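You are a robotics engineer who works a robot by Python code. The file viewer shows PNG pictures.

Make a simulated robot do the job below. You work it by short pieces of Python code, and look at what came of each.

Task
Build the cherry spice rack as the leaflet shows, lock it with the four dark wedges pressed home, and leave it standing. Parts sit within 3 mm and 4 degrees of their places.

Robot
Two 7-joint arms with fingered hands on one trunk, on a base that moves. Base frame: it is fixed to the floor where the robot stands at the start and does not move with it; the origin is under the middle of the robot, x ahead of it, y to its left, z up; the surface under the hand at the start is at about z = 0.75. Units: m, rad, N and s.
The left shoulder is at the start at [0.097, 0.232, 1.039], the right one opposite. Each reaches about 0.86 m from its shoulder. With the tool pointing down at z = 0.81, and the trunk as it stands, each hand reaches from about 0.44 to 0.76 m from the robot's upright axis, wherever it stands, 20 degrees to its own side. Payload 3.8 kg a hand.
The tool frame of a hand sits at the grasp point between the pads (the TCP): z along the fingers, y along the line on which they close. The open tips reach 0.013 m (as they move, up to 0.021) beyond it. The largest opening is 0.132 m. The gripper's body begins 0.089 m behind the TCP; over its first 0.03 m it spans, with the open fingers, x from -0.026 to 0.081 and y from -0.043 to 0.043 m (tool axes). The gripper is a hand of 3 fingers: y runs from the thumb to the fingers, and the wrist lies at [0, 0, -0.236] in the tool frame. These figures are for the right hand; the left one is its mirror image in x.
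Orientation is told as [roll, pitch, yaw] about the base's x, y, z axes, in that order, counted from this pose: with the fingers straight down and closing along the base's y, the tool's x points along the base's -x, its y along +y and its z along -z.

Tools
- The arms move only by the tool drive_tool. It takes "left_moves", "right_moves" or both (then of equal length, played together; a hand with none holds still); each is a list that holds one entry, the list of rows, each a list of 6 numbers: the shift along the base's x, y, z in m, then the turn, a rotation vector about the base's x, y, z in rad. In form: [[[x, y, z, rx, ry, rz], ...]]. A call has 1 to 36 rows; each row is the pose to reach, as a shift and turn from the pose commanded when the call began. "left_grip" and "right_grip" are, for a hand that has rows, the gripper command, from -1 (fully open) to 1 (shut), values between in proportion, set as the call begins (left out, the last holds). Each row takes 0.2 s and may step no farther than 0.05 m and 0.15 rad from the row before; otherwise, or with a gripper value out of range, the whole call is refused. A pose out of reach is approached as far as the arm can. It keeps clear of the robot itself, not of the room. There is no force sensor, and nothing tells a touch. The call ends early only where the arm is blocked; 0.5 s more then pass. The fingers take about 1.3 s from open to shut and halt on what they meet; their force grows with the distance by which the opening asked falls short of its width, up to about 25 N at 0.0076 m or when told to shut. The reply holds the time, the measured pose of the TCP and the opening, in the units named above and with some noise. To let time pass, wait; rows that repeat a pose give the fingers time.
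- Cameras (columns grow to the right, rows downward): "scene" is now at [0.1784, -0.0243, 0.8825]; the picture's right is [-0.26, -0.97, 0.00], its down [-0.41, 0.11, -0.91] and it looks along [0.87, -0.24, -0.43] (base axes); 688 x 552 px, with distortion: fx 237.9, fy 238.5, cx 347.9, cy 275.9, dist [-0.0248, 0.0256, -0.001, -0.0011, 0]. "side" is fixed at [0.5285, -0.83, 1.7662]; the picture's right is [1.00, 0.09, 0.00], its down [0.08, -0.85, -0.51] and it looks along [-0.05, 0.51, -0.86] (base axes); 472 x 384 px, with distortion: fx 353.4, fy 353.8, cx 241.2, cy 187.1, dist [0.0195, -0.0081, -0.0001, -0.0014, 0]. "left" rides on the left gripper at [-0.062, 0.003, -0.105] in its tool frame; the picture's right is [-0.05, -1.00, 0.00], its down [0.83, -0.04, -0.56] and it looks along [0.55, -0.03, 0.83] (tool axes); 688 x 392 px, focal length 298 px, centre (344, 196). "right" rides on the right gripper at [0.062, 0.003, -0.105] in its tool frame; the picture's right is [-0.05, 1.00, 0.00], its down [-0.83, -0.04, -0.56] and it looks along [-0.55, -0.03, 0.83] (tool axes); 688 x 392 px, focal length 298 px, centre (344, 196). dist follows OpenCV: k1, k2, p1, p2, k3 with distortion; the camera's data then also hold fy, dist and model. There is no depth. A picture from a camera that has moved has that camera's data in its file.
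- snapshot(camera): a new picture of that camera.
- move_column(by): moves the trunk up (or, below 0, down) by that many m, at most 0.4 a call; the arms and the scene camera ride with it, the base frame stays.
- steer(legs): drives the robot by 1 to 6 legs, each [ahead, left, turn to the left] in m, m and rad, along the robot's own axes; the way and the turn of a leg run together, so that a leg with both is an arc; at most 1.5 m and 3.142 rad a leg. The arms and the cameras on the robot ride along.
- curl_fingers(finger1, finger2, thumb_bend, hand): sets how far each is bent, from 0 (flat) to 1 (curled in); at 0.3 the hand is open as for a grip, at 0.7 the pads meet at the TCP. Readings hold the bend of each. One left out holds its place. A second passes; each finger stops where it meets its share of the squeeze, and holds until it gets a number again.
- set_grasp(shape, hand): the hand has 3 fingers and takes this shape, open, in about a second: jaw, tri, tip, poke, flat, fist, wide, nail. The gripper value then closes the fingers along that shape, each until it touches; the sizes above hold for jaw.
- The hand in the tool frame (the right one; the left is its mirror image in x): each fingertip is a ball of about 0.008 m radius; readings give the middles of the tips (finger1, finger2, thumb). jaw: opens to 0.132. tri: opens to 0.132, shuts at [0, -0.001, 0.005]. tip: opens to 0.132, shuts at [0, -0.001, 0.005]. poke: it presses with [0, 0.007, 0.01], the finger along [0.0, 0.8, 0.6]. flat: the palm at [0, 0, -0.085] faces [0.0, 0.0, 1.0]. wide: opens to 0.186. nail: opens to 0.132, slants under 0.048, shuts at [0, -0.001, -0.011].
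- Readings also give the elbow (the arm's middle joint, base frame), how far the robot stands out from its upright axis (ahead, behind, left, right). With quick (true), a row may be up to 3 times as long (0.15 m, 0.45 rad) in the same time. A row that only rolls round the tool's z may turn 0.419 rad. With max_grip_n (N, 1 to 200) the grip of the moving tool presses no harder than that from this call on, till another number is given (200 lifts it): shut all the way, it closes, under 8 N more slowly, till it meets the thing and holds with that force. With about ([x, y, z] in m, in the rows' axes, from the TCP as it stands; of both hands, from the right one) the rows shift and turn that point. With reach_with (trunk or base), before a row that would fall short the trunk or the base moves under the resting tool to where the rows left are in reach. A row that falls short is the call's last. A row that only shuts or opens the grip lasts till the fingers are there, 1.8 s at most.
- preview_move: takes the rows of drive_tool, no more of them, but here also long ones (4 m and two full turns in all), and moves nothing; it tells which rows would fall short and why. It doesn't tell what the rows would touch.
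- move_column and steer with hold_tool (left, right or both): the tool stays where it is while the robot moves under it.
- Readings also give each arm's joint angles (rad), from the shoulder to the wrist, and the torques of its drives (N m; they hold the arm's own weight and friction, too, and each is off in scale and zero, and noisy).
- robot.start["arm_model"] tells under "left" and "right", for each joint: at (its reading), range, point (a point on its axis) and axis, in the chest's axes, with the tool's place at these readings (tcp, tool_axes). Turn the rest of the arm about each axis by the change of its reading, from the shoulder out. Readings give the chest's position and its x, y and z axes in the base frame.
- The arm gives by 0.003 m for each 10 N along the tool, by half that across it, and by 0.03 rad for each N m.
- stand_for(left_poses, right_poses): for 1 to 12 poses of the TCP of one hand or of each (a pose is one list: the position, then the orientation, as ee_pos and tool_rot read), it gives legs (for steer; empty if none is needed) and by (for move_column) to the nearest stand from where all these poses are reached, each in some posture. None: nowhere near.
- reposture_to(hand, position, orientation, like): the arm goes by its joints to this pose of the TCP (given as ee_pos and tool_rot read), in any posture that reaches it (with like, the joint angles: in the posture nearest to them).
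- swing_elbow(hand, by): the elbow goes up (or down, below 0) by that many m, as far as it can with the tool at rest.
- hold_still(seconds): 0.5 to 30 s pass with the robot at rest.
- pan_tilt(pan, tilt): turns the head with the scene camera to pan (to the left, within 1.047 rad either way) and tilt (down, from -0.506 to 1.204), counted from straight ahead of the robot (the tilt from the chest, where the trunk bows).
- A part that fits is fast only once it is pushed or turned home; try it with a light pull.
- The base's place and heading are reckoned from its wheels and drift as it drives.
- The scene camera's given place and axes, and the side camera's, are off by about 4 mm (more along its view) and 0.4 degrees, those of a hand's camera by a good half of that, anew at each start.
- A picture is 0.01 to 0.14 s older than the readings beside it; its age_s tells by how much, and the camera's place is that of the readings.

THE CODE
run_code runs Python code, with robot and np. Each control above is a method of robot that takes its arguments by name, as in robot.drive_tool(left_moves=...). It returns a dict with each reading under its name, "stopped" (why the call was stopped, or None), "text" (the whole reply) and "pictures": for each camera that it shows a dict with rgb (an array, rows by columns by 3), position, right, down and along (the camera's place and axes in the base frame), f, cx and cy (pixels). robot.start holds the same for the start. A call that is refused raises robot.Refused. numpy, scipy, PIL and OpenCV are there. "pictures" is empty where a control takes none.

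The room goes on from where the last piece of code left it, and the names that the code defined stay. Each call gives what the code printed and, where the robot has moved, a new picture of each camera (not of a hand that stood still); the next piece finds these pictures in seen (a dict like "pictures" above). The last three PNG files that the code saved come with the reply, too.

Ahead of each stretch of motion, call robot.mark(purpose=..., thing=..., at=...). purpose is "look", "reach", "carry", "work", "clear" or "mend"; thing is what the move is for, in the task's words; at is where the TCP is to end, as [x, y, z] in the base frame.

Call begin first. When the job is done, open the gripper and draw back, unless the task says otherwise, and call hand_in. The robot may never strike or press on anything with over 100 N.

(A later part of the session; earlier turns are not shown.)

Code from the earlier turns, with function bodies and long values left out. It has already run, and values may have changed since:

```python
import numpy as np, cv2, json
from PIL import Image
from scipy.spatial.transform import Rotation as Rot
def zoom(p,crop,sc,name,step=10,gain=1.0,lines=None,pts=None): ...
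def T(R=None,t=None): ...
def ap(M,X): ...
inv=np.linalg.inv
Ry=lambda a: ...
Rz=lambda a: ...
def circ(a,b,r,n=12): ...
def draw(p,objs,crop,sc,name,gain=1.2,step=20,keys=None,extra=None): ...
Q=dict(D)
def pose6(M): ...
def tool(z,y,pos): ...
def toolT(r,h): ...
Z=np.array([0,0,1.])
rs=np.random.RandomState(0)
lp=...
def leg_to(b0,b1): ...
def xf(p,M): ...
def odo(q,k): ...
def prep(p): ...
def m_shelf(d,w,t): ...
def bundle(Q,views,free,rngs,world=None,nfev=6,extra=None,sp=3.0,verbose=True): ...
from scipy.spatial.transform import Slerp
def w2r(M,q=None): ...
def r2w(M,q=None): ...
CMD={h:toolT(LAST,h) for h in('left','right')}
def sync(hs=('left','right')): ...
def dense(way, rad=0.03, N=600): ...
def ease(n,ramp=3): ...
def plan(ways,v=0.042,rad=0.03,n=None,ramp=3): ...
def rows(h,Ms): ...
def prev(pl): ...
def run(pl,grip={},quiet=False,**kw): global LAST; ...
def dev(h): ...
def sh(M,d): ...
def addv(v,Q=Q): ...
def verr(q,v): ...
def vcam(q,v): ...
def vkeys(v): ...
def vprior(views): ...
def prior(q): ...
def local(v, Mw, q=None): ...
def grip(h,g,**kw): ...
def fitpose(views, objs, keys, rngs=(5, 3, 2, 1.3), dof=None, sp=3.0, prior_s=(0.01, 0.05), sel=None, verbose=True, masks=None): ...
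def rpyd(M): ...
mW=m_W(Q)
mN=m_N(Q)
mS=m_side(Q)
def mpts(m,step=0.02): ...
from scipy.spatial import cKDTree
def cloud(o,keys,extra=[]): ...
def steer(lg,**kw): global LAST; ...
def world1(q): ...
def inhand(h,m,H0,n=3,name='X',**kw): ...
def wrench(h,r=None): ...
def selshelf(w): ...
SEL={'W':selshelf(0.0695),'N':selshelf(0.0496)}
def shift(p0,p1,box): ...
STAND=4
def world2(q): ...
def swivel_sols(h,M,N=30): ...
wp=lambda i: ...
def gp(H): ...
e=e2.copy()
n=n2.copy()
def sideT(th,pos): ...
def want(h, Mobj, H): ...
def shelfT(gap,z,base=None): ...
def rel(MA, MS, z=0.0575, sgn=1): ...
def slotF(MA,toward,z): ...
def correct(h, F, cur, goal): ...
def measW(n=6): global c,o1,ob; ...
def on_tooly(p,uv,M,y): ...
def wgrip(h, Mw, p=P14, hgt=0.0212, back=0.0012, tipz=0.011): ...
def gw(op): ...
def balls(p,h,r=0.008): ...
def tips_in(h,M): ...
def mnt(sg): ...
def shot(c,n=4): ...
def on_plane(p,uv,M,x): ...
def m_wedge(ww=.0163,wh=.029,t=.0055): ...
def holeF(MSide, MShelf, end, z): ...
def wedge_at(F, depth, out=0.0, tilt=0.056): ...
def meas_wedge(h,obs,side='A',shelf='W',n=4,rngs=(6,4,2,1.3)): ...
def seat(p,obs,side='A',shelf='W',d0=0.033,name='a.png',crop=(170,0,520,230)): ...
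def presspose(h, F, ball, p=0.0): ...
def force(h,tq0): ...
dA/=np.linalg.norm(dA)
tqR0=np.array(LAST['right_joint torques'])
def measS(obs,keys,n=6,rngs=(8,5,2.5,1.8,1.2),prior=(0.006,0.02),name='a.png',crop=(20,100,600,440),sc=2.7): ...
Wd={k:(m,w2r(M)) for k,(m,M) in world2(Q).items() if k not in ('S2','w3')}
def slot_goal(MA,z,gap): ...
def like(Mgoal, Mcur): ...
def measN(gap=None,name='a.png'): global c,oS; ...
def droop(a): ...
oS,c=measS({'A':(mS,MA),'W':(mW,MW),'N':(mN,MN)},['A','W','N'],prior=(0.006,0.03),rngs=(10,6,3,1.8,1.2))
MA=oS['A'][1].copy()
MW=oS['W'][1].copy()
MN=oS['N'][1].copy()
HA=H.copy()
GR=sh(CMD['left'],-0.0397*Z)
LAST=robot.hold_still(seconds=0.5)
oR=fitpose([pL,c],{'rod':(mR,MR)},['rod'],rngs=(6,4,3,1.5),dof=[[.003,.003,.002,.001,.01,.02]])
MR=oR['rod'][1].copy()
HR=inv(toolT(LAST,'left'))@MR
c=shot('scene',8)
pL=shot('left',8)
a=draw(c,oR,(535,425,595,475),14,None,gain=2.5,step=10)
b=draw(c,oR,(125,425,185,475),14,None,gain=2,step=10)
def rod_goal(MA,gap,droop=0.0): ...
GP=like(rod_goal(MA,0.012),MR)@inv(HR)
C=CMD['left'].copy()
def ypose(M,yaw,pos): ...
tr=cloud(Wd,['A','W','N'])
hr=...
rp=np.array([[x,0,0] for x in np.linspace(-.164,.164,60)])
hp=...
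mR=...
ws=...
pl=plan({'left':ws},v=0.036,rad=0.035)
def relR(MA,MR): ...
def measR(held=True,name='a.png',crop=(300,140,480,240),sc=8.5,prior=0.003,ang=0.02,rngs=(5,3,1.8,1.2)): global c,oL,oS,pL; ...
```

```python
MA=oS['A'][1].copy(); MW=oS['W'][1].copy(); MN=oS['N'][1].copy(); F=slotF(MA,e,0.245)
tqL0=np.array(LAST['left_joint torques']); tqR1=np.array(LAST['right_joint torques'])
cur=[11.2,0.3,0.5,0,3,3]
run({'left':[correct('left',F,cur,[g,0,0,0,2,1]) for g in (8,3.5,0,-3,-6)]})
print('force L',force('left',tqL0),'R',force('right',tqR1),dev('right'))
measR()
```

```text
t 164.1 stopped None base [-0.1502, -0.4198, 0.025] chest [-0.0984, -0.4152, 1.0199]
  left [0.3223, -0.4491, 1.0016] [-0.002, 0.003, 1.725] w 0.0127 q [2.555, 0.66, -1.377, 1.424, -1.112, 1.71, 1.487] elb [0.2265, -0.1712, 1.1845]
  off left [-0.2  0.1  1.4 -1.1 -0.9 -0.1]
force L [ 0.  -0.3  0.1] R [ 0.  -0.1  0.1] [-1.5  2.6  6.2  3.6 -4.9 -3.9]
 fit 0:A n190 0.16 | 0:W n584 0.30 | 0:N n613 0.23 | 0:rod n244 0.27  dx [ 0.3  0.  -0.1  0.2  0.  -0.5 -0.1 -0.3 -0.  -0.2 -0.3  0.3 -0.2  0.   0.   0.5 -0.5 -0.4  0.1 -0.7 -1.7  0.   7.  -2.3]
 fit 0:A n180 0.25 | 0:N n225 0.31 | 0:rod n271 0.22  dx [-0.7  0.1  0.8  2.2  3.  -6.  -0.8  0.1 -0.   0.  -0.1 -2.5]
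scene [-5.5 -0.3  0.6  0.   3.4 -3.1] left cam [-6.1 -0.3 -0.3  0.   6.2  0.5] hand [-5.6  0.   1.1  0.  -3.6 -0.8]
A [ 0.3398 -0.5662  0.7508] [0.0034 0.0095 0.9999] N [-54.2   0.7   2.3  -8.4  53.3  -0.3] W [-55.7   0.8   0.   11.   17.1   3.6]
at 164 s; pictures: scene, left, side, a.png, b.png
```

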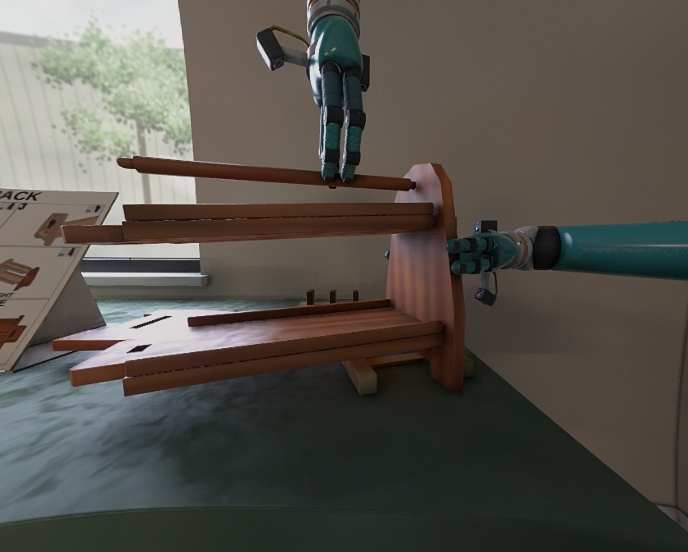

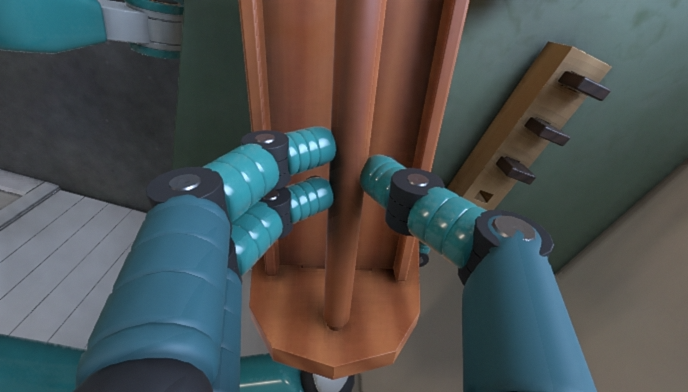

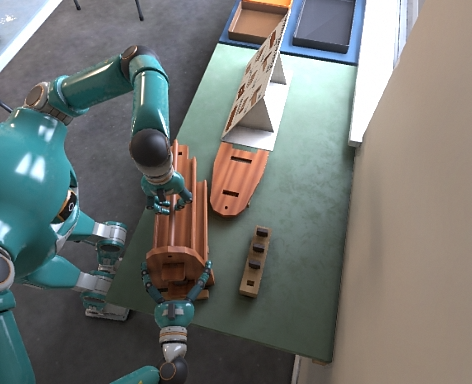

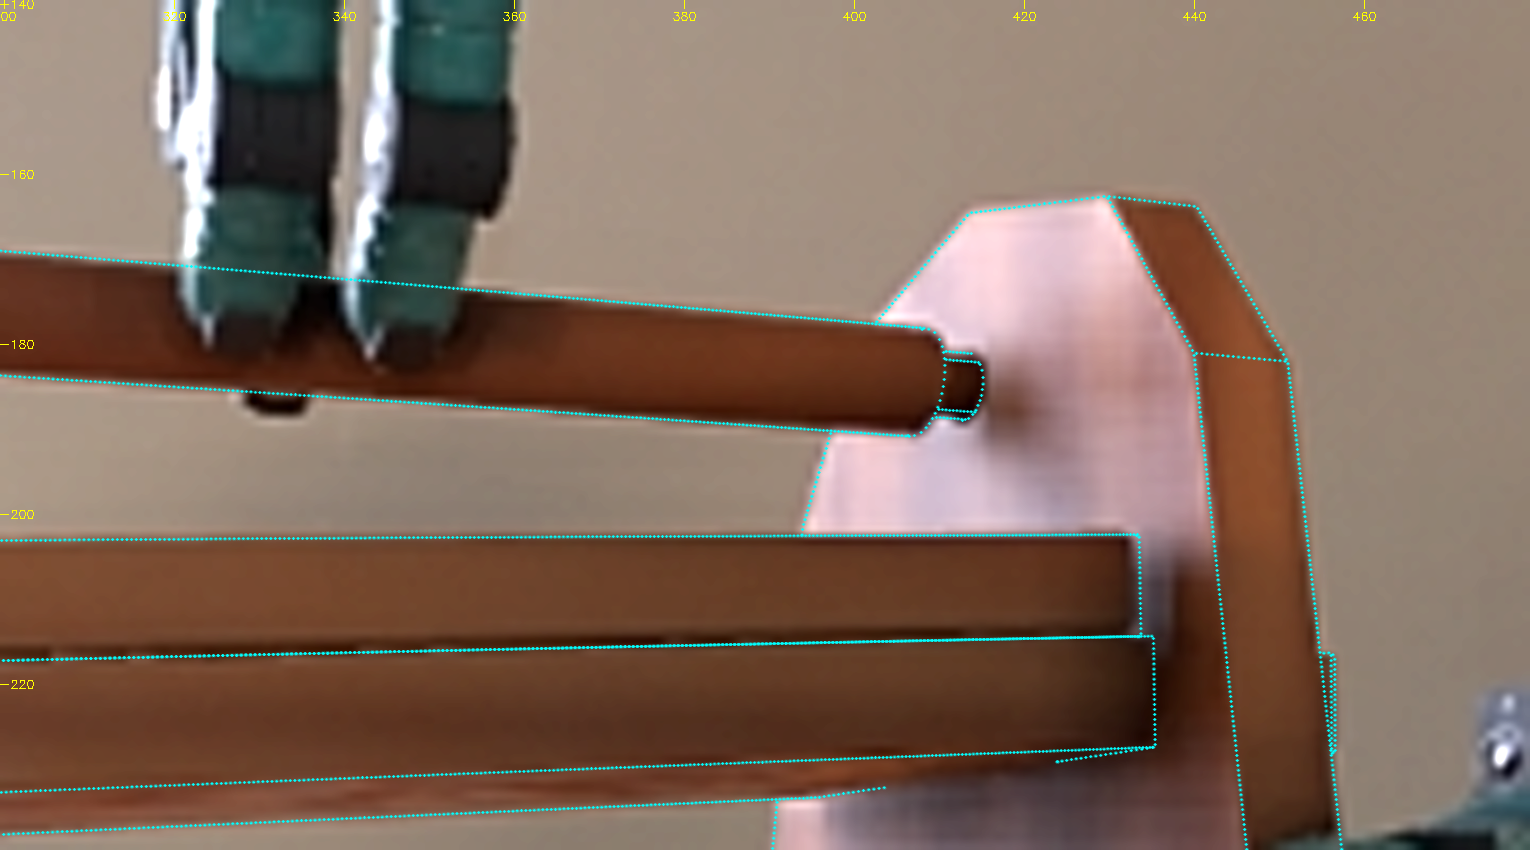

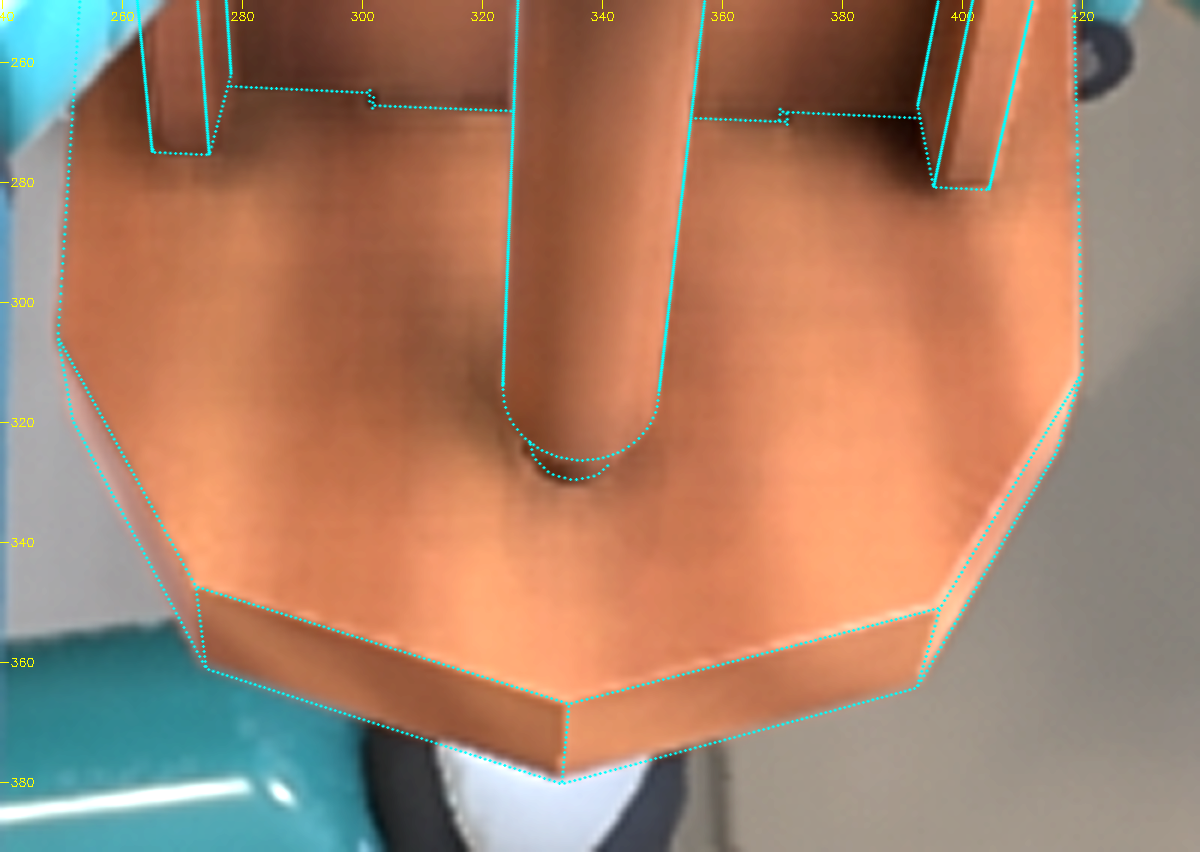

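```python
cur=[-5.8,-0.2,0.3,0,3,0]
run({'left':[correct('left',F,cur,[g,0,0,0,2,0]) for g in (-9,-12.5,-15.5,-18)]})
print('force L',force('left',tqL0),'R',force('right',tqR1),dev('right'))
measR(crop=(370,150,460,210),sc=16)
```

```text
t 165.2 stopped None base [-0.1502, -0.4198, 0.025] chest [-0.0984, -0.4153, 1.0199]
  left [0.3233, -0.4605, 1.0012] [-0.002, 0.001, 1.725] w 0.0127 q [2.56, 0.625, -1.379, 1.384, -1.115, 1.714, 1.484] elb [0.2307, -0.1818, 1.1833]
  off left [-0.9  0.8  1.1 -0.1 -0.7 -0.1]
force L [ 0.4 -4.   0.5] R [-0.4  2.9  0.2] [-0.1  2.2  5.7  3.6 -4.8 -3.9]
 fit 0:A n193 0.19 | 0:W n596 0.30 | 0:N n601 0.21 | 0:rod n237 0.31  dx [  0.7   0.1  -0.3   3.9   7.3  -1.1  -0.4  -0.6   1.6  -0.9 -11.3  -1.1  -2.   -0.5   1.8   1.4 -11.6  -1.9   0.6  -1.2  -0.5   0.    4.4  -0.5]
 fit 0:A n182 0.27 | 0:N n210 0.14 | 0:rod n271 0.22  dx [ 0.5 -0.2  0.1  0.9  0.9  0.3 -0.5  0.7 -0.6  0.  -0.1 -3.1]
scene [-14.2  -1.2   0.9   0.    6.   -0.6] left cam [-13.9  -0.5   0.2   0.    6.9  -3.9] hand [-14.8  -0.    0.7   0.    1.6  -0.1]
A [ 0.34   -0.5666  0.7506] [0.0009 0.0018 1.    ] N [-54.1  -0.1   2.4  -4.   49.4  -1. ] W [-55.2   0.7   0.   13.9  13.3   2.8]
at 165 s; pictures: scene, left, side, a.png, b.png
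```

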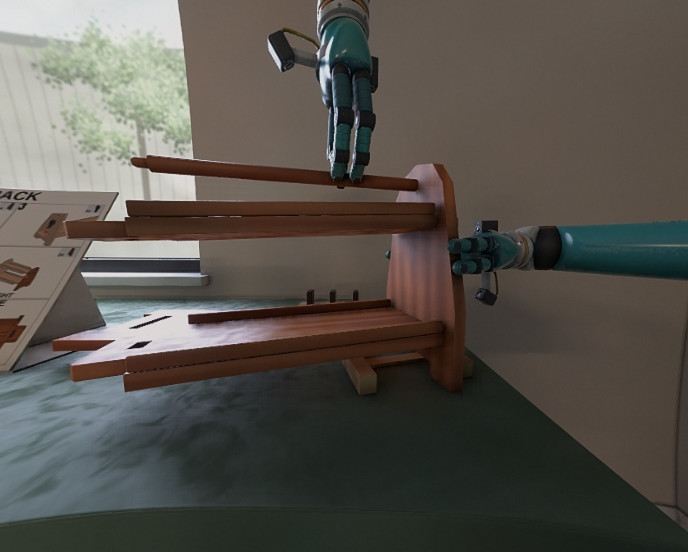

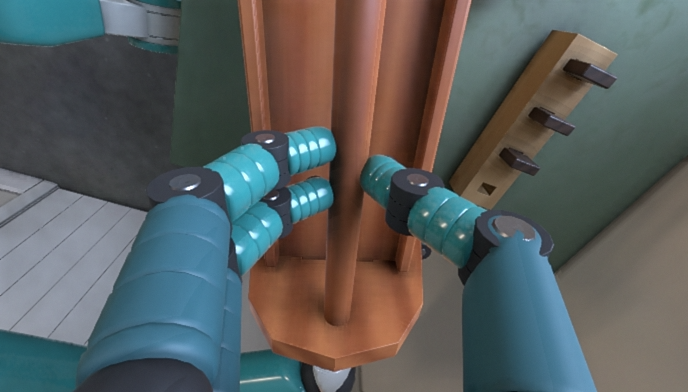

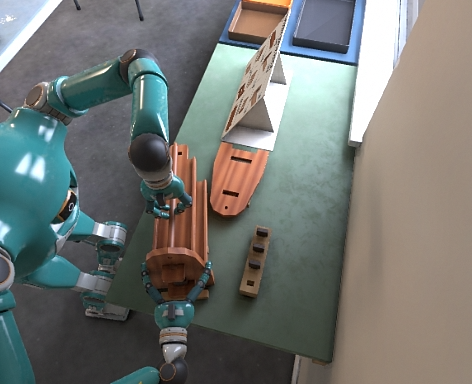

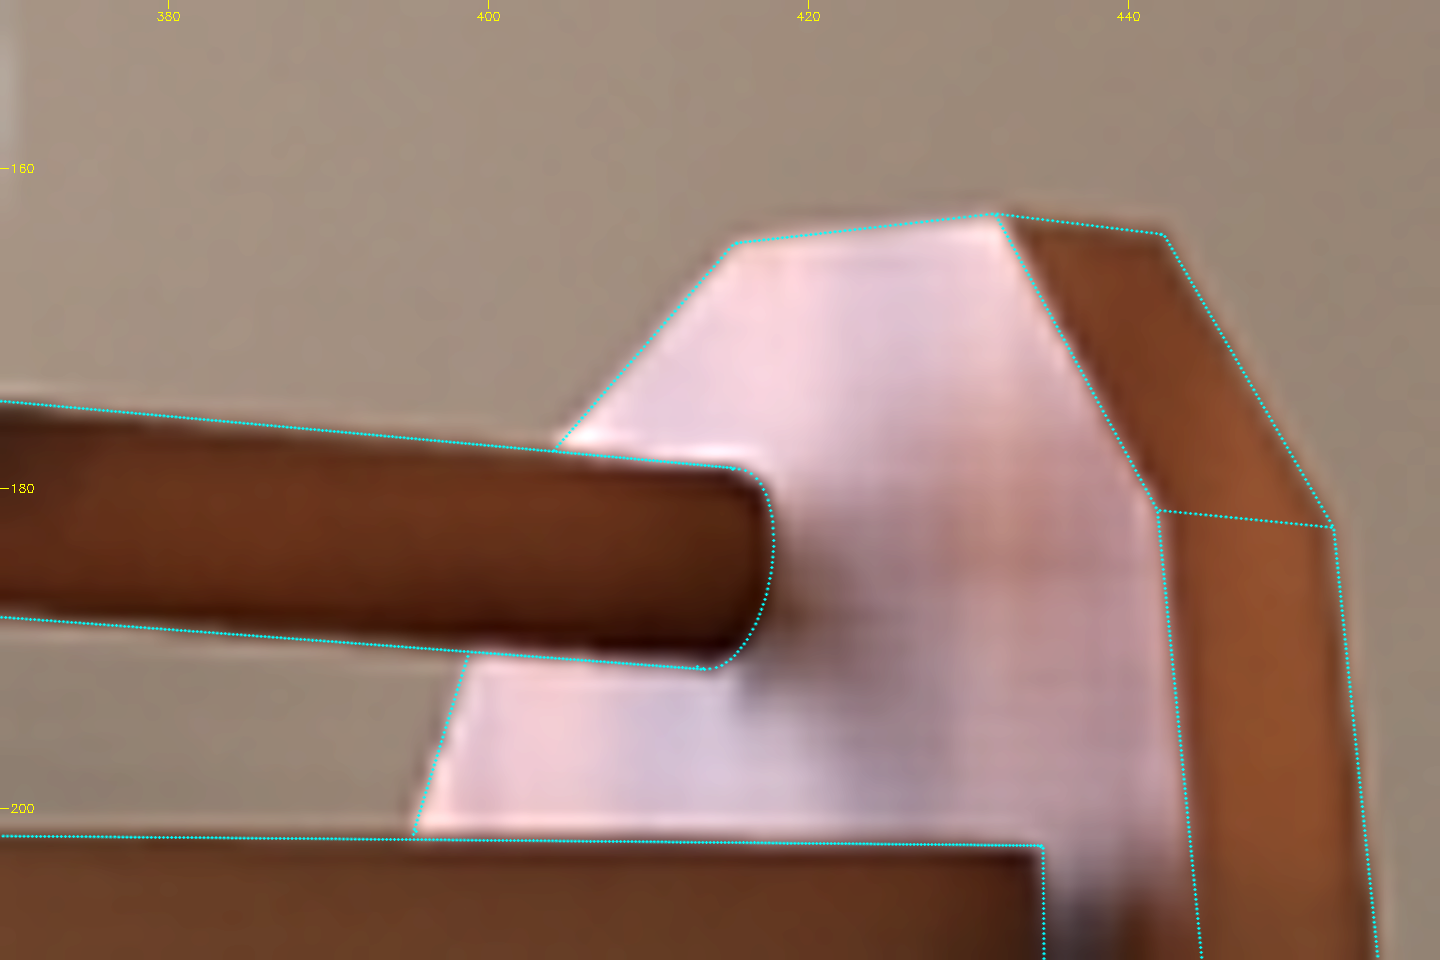

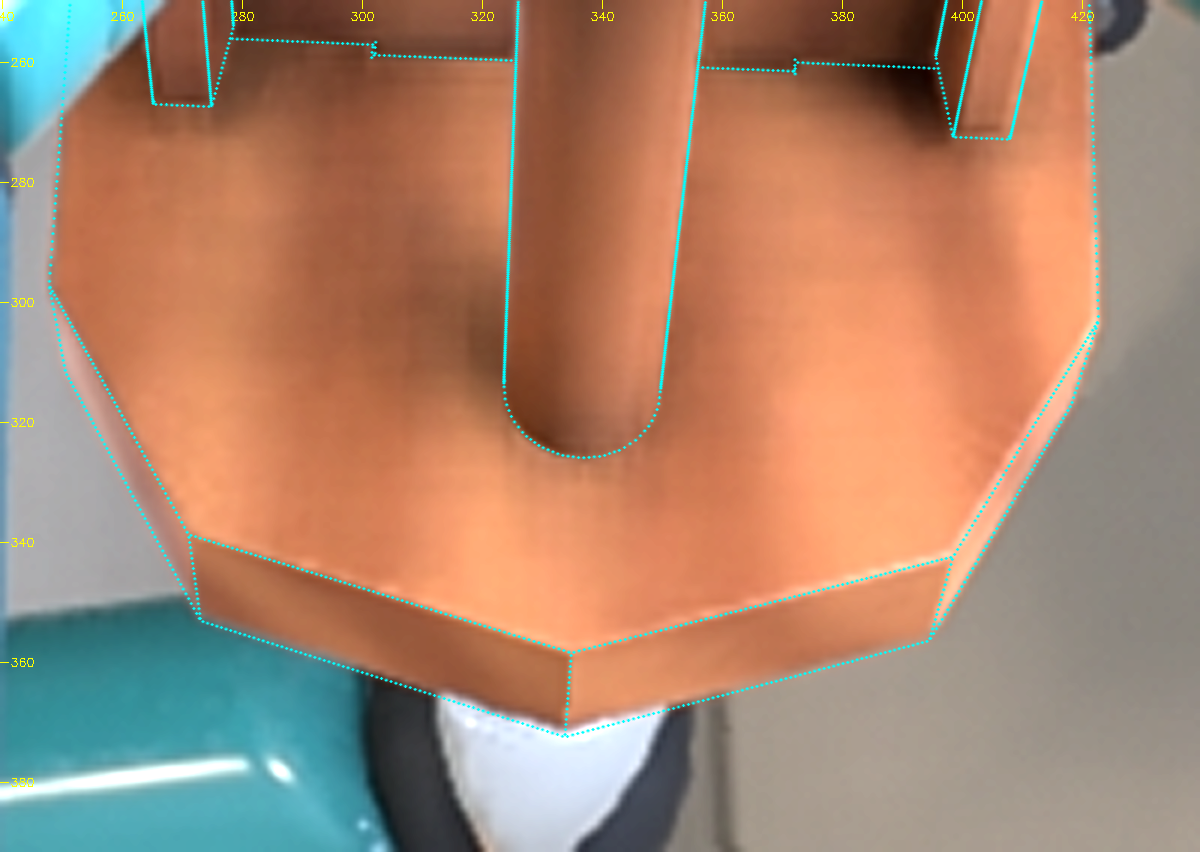

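```python
MA=oS['A'][1].copy(); MW=oS['W'][1].copy(); MN=oS['N'][1].copy(); F=slotF(MA,e,0.245)
L=CMD['left'].copy(); piv=F@T(None,[-0.006,0,0])
def droop(a,b): return sh(piv@T(Ry(a))@inv(piv)@L,b*e)
robot.mark(purpose='clear',thing='rod',at=[float(x) for x in droop(0.055,0.003)[:3,3]])
run({'left':[droop(0.015,0.001),droop(0.035,0.002),droop(0.05,0.0027),droop(0.056,0.003)]})
print('force L',force('left',tqL0),'R',force('right',tqR1),dev('right'))
measR(crop=(100,130,460,260),sc=4.3)
```

```text
t 166.5 stopped None base [-0.1502, -0.4198, 0.025] chest [-0.0984, -0.4152, 1.0199]
  left [0.3221, -0.4577, 0.9958] [0.002, 0.054, 1.726] w 0.0127 q [2.532, 0.67, -1.361, 1.45, -1.122, 1.658, 1.501] elb [0.2316, -0.1665, 1.1778]
  off left [-1.7  0.6  1.5  2.3  3.5  0.6]
force L [ 0.3 -1.4  0.6] R [0.1 2.8 0.1] [-0.5  1.5  5.6  3.6 -4.8 -1.9]
 fit 0:A n188 0.17 | 0:W n591 0.30 | 0:N n600 0.24 | 0:rod n237 0.34  dx [-0.1  0.1  0.2 -1.3 -2.8 -0.1  0.2 -0.1 -0.8  0.1  4.8  1.6  0.4  0.3 -0.8 -1.3  4.7  1.6 -0.  -0.9 -1.9  0.   8.1 -2.4]
 fit 0:A n171 0.25 | 0:N n206 0.22 | 0:rod n263 0.22  dx [-1.3 -0.2  1.   1.7  1.6 -2.2 -1.   0.6  0.   0.   0.1  6.1]
scene [-12.7   0.6   0.6   0.   60.   -1.5] left cam [-14.7  -0.5  -0.3   0.   61.7   6.8] hand [-12.7   1.1   1.2   0.   51.9   0.8]
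A [ 0.3401 -0.5665  0.7508] [0.0018 0.0047 1.    ] N [-54.3   0.3   2.2  -6.5  51.4   0.6] W [-55.2   0.4  -0.1  12.7  15.3   4.6]
at 166 s; pictures: scene, left, side, a.png, b.png
```

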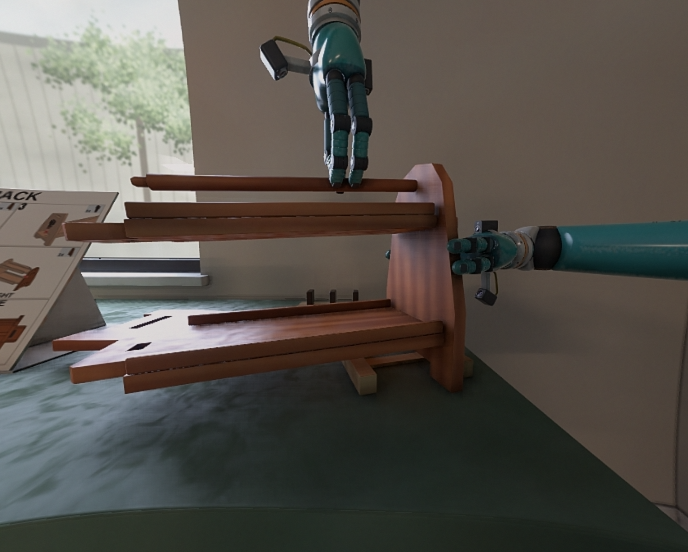

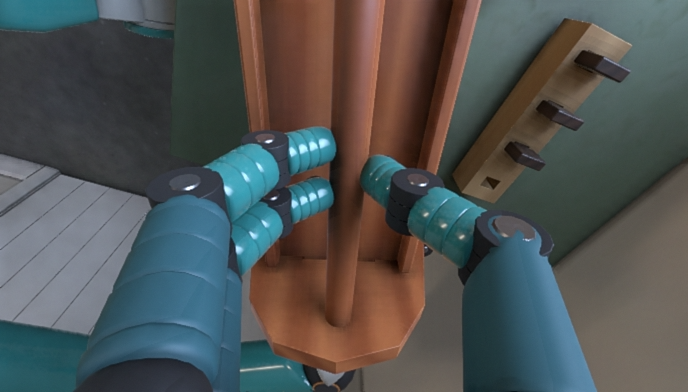

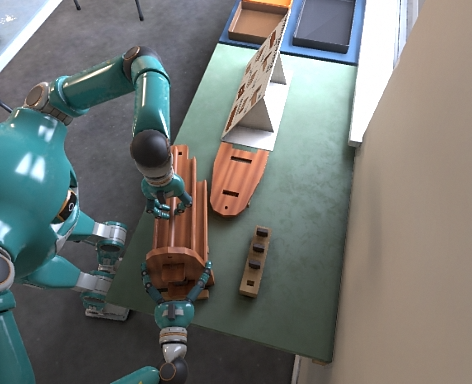

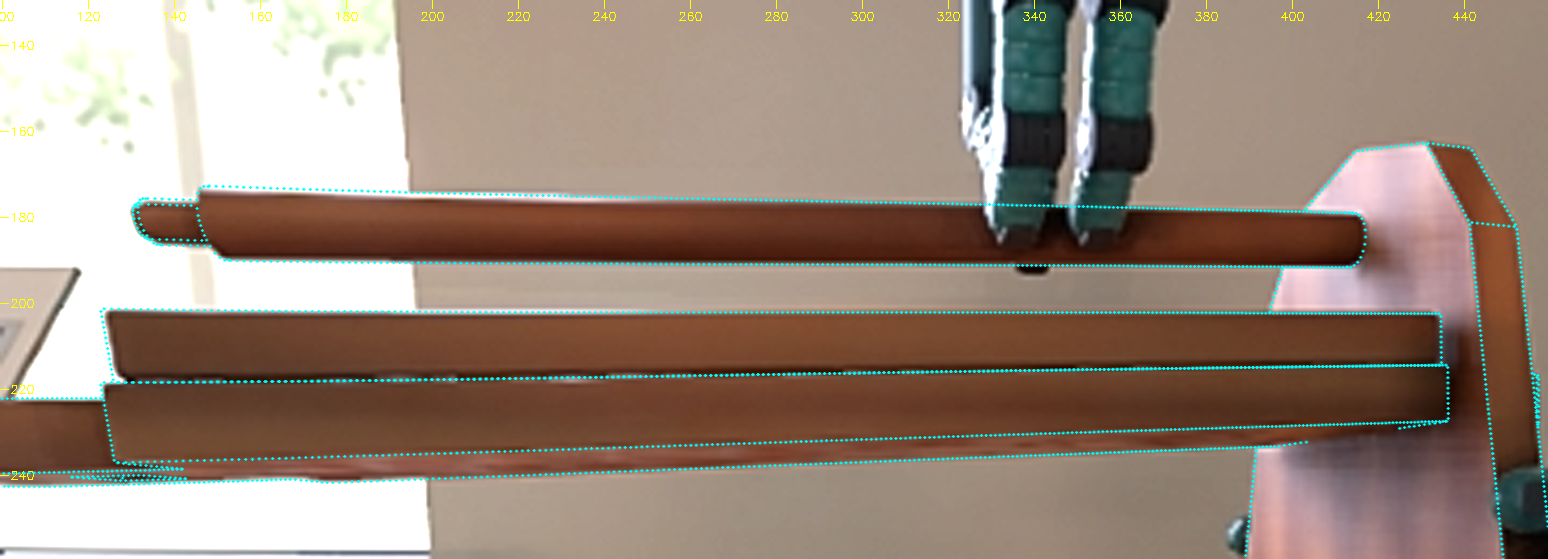

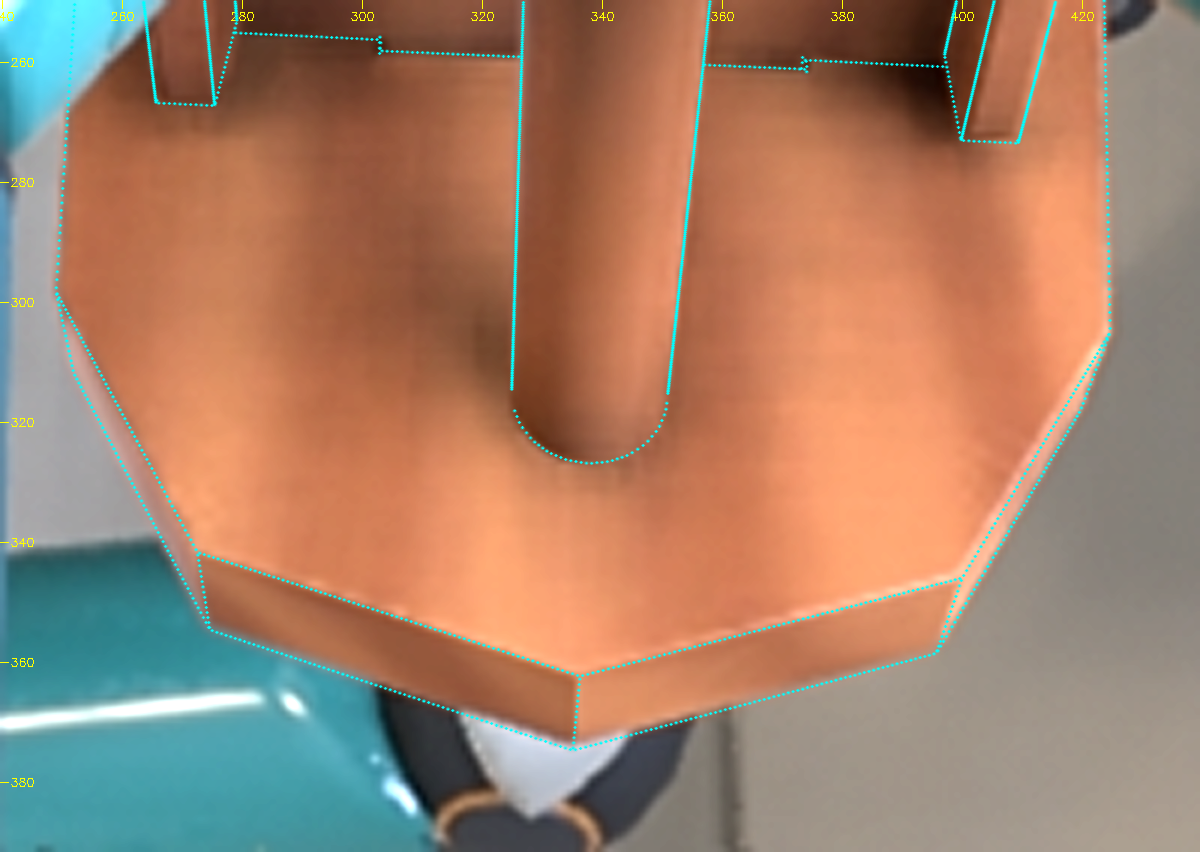

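```python
MR=oS['rod'][1].copy()
run({'left':[CMD['left'].copy()]},grip={'left':gw(0.04)})
measR(held=False,crop=(100,130,460,260),sc=4.3,ang=0.05,rngs=(10,6,3,1.8,1.2))
print('R',force('right',tqR0),dev('right'))
```

```text
t 167.8 stopped None base [-0.1502, -0.4198, 0.025] chest [-0.0984, -0.4151, 1.0199]
  left [0.3223, -0.4581, 0.9962] [0.002, 0.054, 1.726] w 0.04 q [2.534, 0.668, -1.361, 1.447, -1.121, 1.658, 1.499] elb [0.2316, -0.1665, 1.1778]
  off left [-1.5  0.2  1.9  2.3  3.5  0.6]
 fit 0:A n183 0.17 | 0:W n591 0.40 | 0:N n618 0.24 | 0:rod n185 0.26  dx [ -0.4  -0.1   0.3  -4.5  -9.4   0.7  -0.1   1.2  -2.4  -2.9  10.7  -3.3   2.1   0.7  -2.3  -0.8  14.6   1.6  -0.8  -2.4  -5.9  -0.   37.3 -22.3]
 fit 0:A n188 0.27 | 0:N n227 0.32 | 0:rod n304 0.22  dx [-1.5 -0.3  0.5  2.2  4.3 -6.3 -0.1  3.  -0.5  0.   0.1 27.9]
scene [-15.3   2.4   0.7   0.   90.5 -24.8] left cam [-15.8  -0.2  -0.3   0.   94.8   9.6] hand [-14.7   1.1   0.4   0.   53.4  -2.5]
A [ 0.3398 -0.5662  0.7509] [0.004  0.0118 0.9999] N [-54.3   1.    2.3  -9.3  54.6  -0.3] W [-56.2   2.8  -1.    6.4  14.6  -1.1]
R [  0.   -7.9 -10. ] [-1.3  3.7  6.7  3.6 -4.9 -3.9]
at 168 s; pictures: scene, left, side, a.png, b.png
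```

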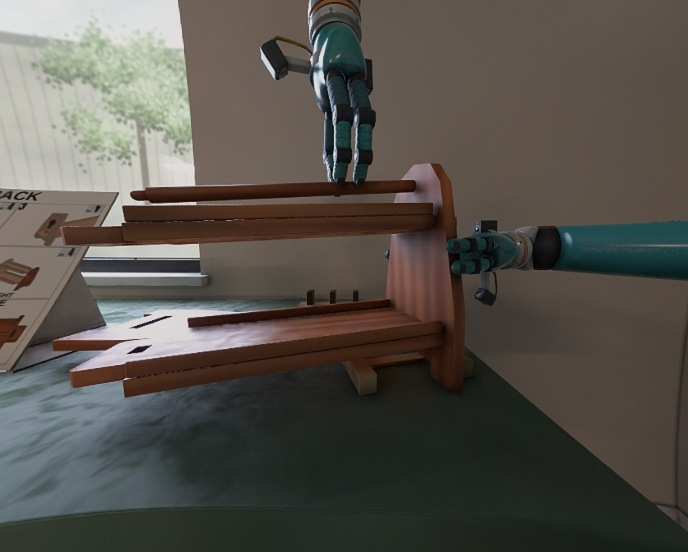

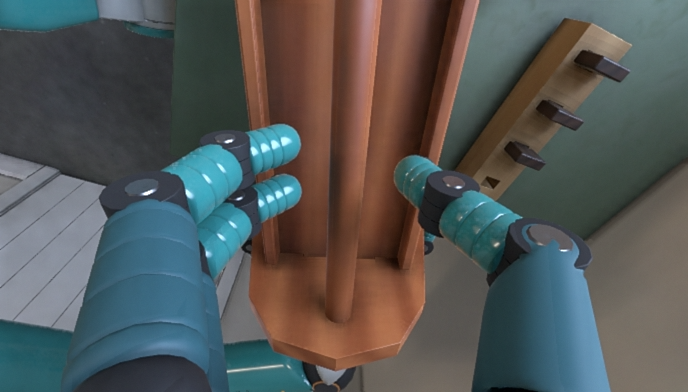

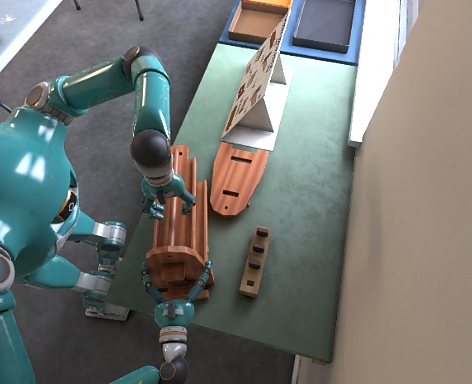

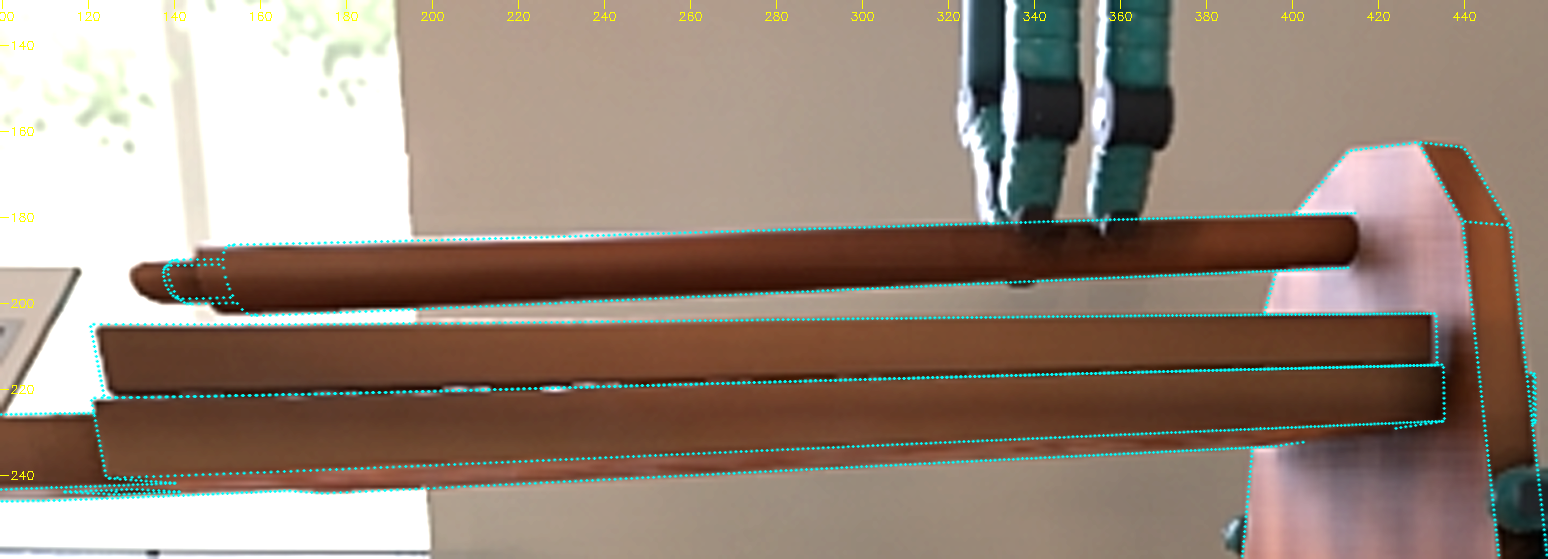

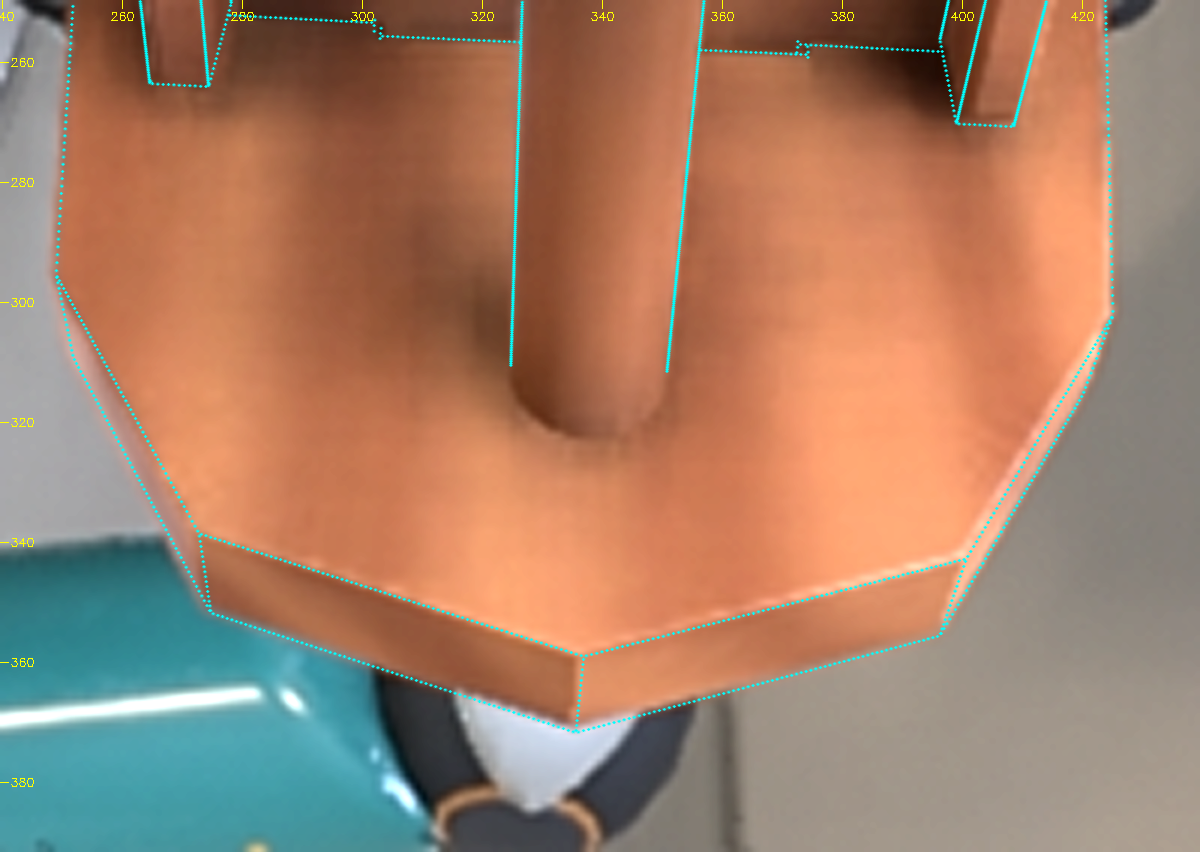

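```python
MA=oS['A'][1].copy(); MN=oS['N'][1].copy()
F=slotF(MA,e,0.245); MR=F@T(None,[-0.0075,0,0])@T(Ry(0.095))@T(None,[0.1575+0.0005,0,0])
oS=fitpose([c],{'A':(mS,MA),'W':(mW,MW),'N':(mN,MN),'rod':(mR,MR)},['W','rod'],rngs=(4,2.5,1.5),sel=SEL,dof=[[.004,.004,.004,.015,.015,.015],[.001,.0005,.001,.0001,.02,.02]])
MW=oS['W'][1].copy(); MR=oS['rod'][1].copy(); print(relR(MA,MR),rel(MA,MW))
def surf(m,step=0.01):
    # points over the faces of a model (prisms)
    from matplotlib.path import Path
    out=[mpts(m,step)]
    return np.vstack(out)
def boxpts(lo,hi,step=0.01):
    g=[np.linspace(a,b,max(2,int((b-a)/step)+1)) for a,b in zip(lo,hi)]; return np.stack(np.meshgrid(*g),-1).reshape(-1,3)
def handS(h,op):
    # spheres (x,y,z,r) of a hand at an opening
    s=1 if h=='right' else -1; y=op/2+0.008; S=[]
    k=np.interp(op,[0.0,0.03,0.1,0.145,0.186],[0,0.2,0.65,1,1.3])
    tz=np.interp(op,[0.13,0.145,0.168,0.186],[0.005,0.002,-0.005,-0.013])
    yj=np.interp(op,[0,0.03,0.1,0.145,0.186],[0.022,0.035,0.062,0.077,0.090]); yk=np.interp(op,[0,0.03,0.1,0.145,0.186],[0.040,0.048,0.060,0.066,0.070])
    for x,sg in ((0.012,1),(-0.012,1),(0,-1)):
        P=np.array([[x,sg*y,tz,0.008],[x,sg*yj,tz-0.019,0.011],[x,sg*yk,tz-0.048,0.013],[x,sg*0.032,-0.095,0.013]])
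        for a_,b_ in zip(P[:-1],P[1:]): S+=[a_+(b_-a_)*t for t in np.linspace(0,1,4)]
    S+=[[0,yy,zz,0.028] for yy in (-0.018,0,0.018) for zz in (-0.112,-0.13)]+[[0,0,zz,0.034] for zz in (-0.15,-0.17,-0.19,-0.21)]+[[0,0,-0.236,0.043]]
    S+=[[s*0.066,yy,-0.108,0.017] for yy in (-0.008,0.008)]+[[s*0.045,0,-0.11,0.008],[s*0.055,0,-0.135,0.008],[-s*0.033,0,-0.105,0.012],[-s*0.033,0,-0.125,0.012]]
    return np.array(S)
def clr(tree,M,S): return (tree.query(ap(M,S[:,:3]))[0]-S[:,3]).min()
def tiltA(tau):
    F0=slotF(MA,e,0.0); pv=F0@T(None,[-0.015,0,0]); lean=MA[:3,2]@F0[:3,0]*0+MA[:3,2]@dA
    return pv@T(Ry(-(tau+lean)))@inv(pv)
GT=tiltA(0.065); print((GT@MA)[:3,2],ap(GT@MN,[[0.205,0,0],[-0.205,0,0]]))
def rackpts(G=np.eye(4)):
    sl=lambda w,M: ap(M,np.vstack([boxpts([-.15,-w,-.0075],[.15,w,.0075])]))
    return ap(G,np.vstack([ap(MA,mpts(mS,0.005)),ap(MW,mpts(mW,0.004)),ap(MN,mpts(mN,0.004)),sl(0.07,MW),sl(0.05,MN),ap(MR,mpts(mR,0.01))]))
LP=ap(inv(odo(Q,STAND)),lp); print(LP.min(0),LP.max(0),len(LP))
MS1=Wd['S1'][1]
hd=MS1[:3,2]; y1=np.cross(hd,Z)*np.sign(np.cross(hd,Z)@(-n))
GB=tool(-Z,y1,ap(MS1,[0,0,0.152])); HB=inv(GB)@MS1; print(pose6(GB)); print(HB.round(3))
for G in (np.eye(4),GT):
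    tr=cKDTree(rackpts(G))
    print([ (op,[int(clr(tr,sh(GB,dz*Z),handS('left',op))*1000) for dz in (0,.02,.04,.06,.08,.12,.16,.2,.24)]) for op in (0.168,0.16,0.145)])
```

```text
fit 0:W n604 0.29 | 0:rod n236 0.33  dx [ 0.2 -0.2 -2.3  0.  13.6  3.8  0.6  0.1  0.1 -0.   3.5  8.4]
[-12.8  -1.3   1.2   0.   98.3   8.4] [-55.9  -0.2  -0.3   9.3  17.5   6. ]
[ 0.0155 -0.0634  0.9979] [[ 0.287  -0.2195  0.9471]
 [ 0.3488 -0.6248  0.9428]]
[ 0.3796 -0.0691  0.7508] [0.5985 0.3795 1.016 ] 560
[0.4481934984092569, -0.23649774558929065, 0.7802514426539016, 0.0, 0.0, 1.4067020281825262]
[[ 0.     0.     1.    -0.152]
 [ 0.     1.     0.     0.   ]
 [-1.     0.     0.     0.   ]
 [ 0.     0.     0.     1.   ]]
[(0.168, [6, 8, 13, 25, 24, 16, 16, 39, 76]), (0.16, [6, 8, 11, 23, 26, 17, 17, 38, 74]), (0.145, [8, 8, 11, 19, 29, 21, 22, 37, 72])]
[(0.168, [10, 11, 13, 18, 27, 27, 26, 32, 60]), (0.16, [10, 10, 13, 16, 24, 28, 27, 32, 58]), (0.145, [12, 11, 12, 15, 21, 31, 29, 33, 56])]
at 168 s; pictures: none, as the robot has not moved
```

```python
def tipof(MS): 
    s_=np.sign(MS[:3,0]@e); return ap(MS,[s_*0.205,0,0])
def B_at(MA_,tip,gap,theta,zs=0.1925,dz=0.0):
    FA=slotF(MA_,e,0); R=FA[:3,:3]@Ry(-theta); return T(R,tip+gap*R[:,0]+dz*R[:,2]-R@np.array([-0.0075,0,zs]))
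MAt,MWt,MNt,MRt=[GT@M for M in (MA,MW,MN,MR)]
TH=0.06
BP=B_at(MAt,tipof(MNt),0.018,TH); print(BP.round(3),'foot',ap(BP,[[-0.0075,0,0],[0.0075,0,0]])[:,2]-Q['zt'],'W tip in B',ap(inv(BP),tipof(MWt))*1000)
GE=BP@inv(HB)
# leaflet with its stand, as dense points
lc=LP[np.argmin(LP[:,2]+0.01*LP[:,1])]; print(lc)
base=ap(T(Rz(-0.163),lc),boxpts([0,0,0],[0.15,0.42,0.002],0.01))
tri=np.array([p for p in ap(T(Rz(-0.163),lc),boxpts([0,0.05,0],[0.15,0.052,0.2],0.008))]); tl=(tri-lc)@Rz(-0.163); tri=tri[tl[:,2]<np.minimum(tl[:,0]/0.55,(0.15-tl[:,0])*5+0.01)]
bat=np.vstack([ap(MS1,boxpts([-0.0295,-0.065,z0],[-0.0075,0.065,z0+0.02],0.007)) for z0 in (0.06,0.19)])
hold=ap(Wd['H'][1],boxpts([-0.1,-0.025,0],[0.1,0.025,0.072],0.01))
trR=cKDTree(np.vstack([rackpts(GT),LP,tri,hold])); trB=cKDTree(np.vstack([bat,base]))
Bp=mpts(mS,0.015); Bp=np.vstack([Bp,boxpts([-0.0075,-0.05,0.03],[0.0075,0.05,0.24],0.025)]); BpH=ap(HB,Bp); HS=handS('left',0.145)
def hp_(x): # x,y,z,pitch(0 flat..pi/2 upright),yaw change
    return T(Rz(x[4])@GB[:3,:3]@Ry(x[3]*SG),x[:3])
SG=1 if (GB[:3,:3]@Ry(0.5))[:,2]@(-e)>0 else -1
def clearances(M):
    P=ap(M,BpH); a_=min(trR.query(P)[0].min(),clr(trR,M,HS)); b_=min(trB.query(P)[0].min(),P[:,2].min()-Q['zt']); return a_,b_
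P1=sh(GB,0.022*Z+0.004*n)
def path(x): return [GB,P1,hp_(x[:5]),hp_(x[5:10]),sh(GE,0.02*e+0.012*Z),GE]
def samp(ws,k=7):
    out=[]
    for a_,b_ in zip(ws[:-1],ws[1:]):
        S=Slerp([0,1],Rot.from_matrix([a_[:3,:3],b_[:3,:3]]))
        out+=[T(S(t).as_matrix(),a_[:3,3]*(1-t)+b_[:3,3]*t) for t in np.arange(k)/k]
    return out+[ws[-1]]
def cost(x):
    ws=path(x); Ms=samp(ws[1:5]); cl=np.array([clearances(M) for M in Ms])
    Ln=sum(np.hypot(np.linalg.norm(a_[:3,3]-b_[:3,3]),0.2*Rot.from_matrix(b_[:3,:3]@a_[:3,:3].T).magnitude()) for a_,b_ in zip(ws[:-1],ws[1:]))
    return Ln+3000*(np.maximum(0.028-cl[:,0],0)**2).mean()+3000*(np.maximum(0.02-cl[:,1],0)**2).mean()
import time; t0=time.time()
mu=np.array([0.45,-0.21,0.88,0.4,0.2,0.37,-0.14,0.94,1.0,0.4]); sd=np.array([.02,.03,.03,.2,.15]*2)
for it in range(16):
    X=mu+sd*rs.randn(50,10); X[0]=mu; cs=np.array([cost(x) for x in X]); el=X[np.argsort(cs)[:10]]; mu=el.mean(0); sd=0.6*sd+0.4*el.std(0)*1.1
print(mu.round(3),cost(mu),time.time()-t0)
print([tuple(int(v*1000) for v in clearances(M)) for M in samp(path(mu),5)])
```

```text
[[-0.15  -0.988  0.025  0.278]
 [ 0.981 -0.152 -0.122 -0.171]
 [ 0.125  0.006  0.992  0.759]
 [ 0.     0.     0.     1.   ]] foot [0.0076 0.0094] W tip in B [-33.9291   1.4902  70.4804]
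[ 0.5702 -0.0691  0.7508]
[ 0.467 -0.222  0.913  0.546  0.084  0.359 -0.148  0.943  1.135  0.194] 0.5478709319645397 25.65660047531128
[(12, 1), (12, 4), (12, 8), (12, 13), (12, 17), (13, 22), (17, 34), (23, 45), (27, 56), (30, 64), (33, 71), (25, 65), (26, 61), (25, 56), (30, 52), (29, 51), (40, 41), (41, 29), (39, 16), (38, 22), (38, 19), (34, 16), (30, 14), (25, 11), (21, 9), (17, 7)]
at 168 s; pictures: none, as the robot has not moved
```

```python
XP=mu.copy()
L=CMD['left'].copy(); PB=sh(GB,0.05*Z)
ws=[sh(L,0.03*Z+0.005*e),T(GB[:3,:3],[0.445,-0.25,1.01]),sh(GB,0.10*Z+0.004*n),PB]
pl=plan({'left':ws},v=0.045,rad=0.05,ramp=2); n_=len(pl['left'])
pl['right']=plan({'right':[GT@CMD['right']]},n=n_)['right']
tr=cKDTree(np.vstack([rackpts(GT),rackpts(),LP]))
print([int(clr(tr,M,handS('left',min(0.168,0.04+0.03*i)))*1000) for i,M in enumerate(pl['left'])]); prev(pl)
robot.mark(purpose='reach',thing='second side',at=[float(x) for x in GB[:3,3]])
run(pl,grip={'left':gw(0.168)})
print('R',force('right',tqR0),LAST['left_fingertips'])
H,pr=inhand('right',mS,HA,rngs=(5,3,1.5),dof=[[.004,.004,.004,.01,.02,.01]]); print(tips_in('right',toolT(LAST,'right')@H))
def measAll(obs,keys,rngs=(8,5,3,1.8,1.2),crop=(20,100,600,440),sc=2.7,name='a.png',p=0.004,a=0.02,views=None):
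    global c
    c=shot('scene',6)
    dof=[[.001,.0005,.001,.0001,a,a/2] if k=='rod' else [p,p,p,a,a,a] for k in keys]
    o=fitpose([c]+(views or []),obs,keys,rngs=rngs,sel=SEL,dof=dof); draw(c,o,crop,sc,name,gain=1.5)
    print('A',o['A'][1][:3,3],o['A'][1][:3,2],'\nW',rel(o['A'][1],o['W'][1]),'N',rel(o['A'][1],o['N'][1],0.1925),'rod',relR(o['A'][1],o['rod'][1])); return o
G1=toolT(LAST,'right')@H@inv(MA)
oS=measAll({'A':(mS,G1@MA),'W':(mW,G1@MW),'N':(mN,G1@MN),'rod':(mR,G1@MR)},['A','W','N','rod'])
pL=shot('left',4); oB=fitpose([pL],{'B':(mS,MS1)},['B'],rngs=(8,5,3,1.5),dof=[[.002,.004,.004,.02,.003,.003]])
draw(pL,oB,(0,0,688,392),2.2,'b.png',gain=1.2); print(tips_in('left',oB['B'][1]))
```

```text
[13, 19, 14, 8, 14, 28, 28, 20, 13, 21, 19, 15]
12 rows: every row is in reach
left fingertips at the last pose, as now bent (base frame): [[0.424, -0.22, 0.826], [0.419, -0.244, 0.826], [0.477, -0.241, 0.827]]
right fingertips at the last pose, as now bent (base frame): [[0.261, -0.589, 0.883], [0.266, -0.586, 0.907], [0.422, -0.565, 0.895]]
t 171.1 stopped None base [-0.1502, -0.4198, 0.025] chest [-0.0987, -0.4146, 1.0231]
  left [0.4479, -0.2358, 0.8307] [0.001, 0.0, 1.412] w 0.1683 q [2.126, 1.011, -1.45, 1.405, -1.401, 1.522, 0.675] elb [0.23, -0.0371, 1.0789]
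  right [0.3411, -0.5723, 0.9027] [-2.97, -1.545, -1.596] w 0.1433 q [0.956, 1.197, -0.382, 1.602, -0.351, 1.255, 0.024] elb [0.0974, -0.918, 0.8971]
  off left [-0.3  0.7  0.4  0.2  1.   5.3]
  off right [-1.7  4.8  7.7  2.4 -4.6  0.5]
R [ 1.8 -9.  -9.5] [[-0.012, 0.0915, -0.0075], [0.0125, 0.0924, -0.0072], [0.0002, -0.0937, -0.0082]]
 fit 0:X n321 0.10  dx [  3.2   0.1  -0.2   0.4 -25.4  -0.5]
  slip [  3.2   0.1  -0.2   0.4 -25.4  -0.5] w 0.1433 tips [[0.0128, 0.0833, -0.0001], [-0.0123, 0.0765, 0.0032], [0.0, -0.0796, 0.0011]]
[[ -1.5 -82.6 138.6]
 [ -5.1 -75.9 163.7]
 [ -1.7  80.2 152.3]]
 fit 0:A n189 0.15 | 0:W n591 0.32 | 0:N n577 0.24 | 0:rod n229 0.28  dx [ 0.3  0.4  0.2 -2.4  0.2  1.8  0.1  0.5  1.   5.2 -1.6 -2.5 -0.2 -1.   0.8  5.8 -3.8  0.5 -0.2 -0.   0.1 -0.  -1.9 -1.4]
A [ 0.34   -0.5677  0.7511] [ 0.0094 -0.0402  0.9991] 
W [-55.5   1.5   0.2  12.1  16.1   1.6] N [-54.2   0.8   2.1  -5.8  51.   -1.8] rod [-12.7  -0.1   0.8   0.   96.7   4.9]
 fit 0:B n362 0.11  dx [-0.6 -0.9  0.4 -0.3  1.5 -0.3]
[[ 58.4  92.8 139.6]
 [ 58.1  93.6 164.1]
 [ 59.  -92.4 150.7]]
at 171 s; pictures: scene, right, left, side, a.png, b.png
```

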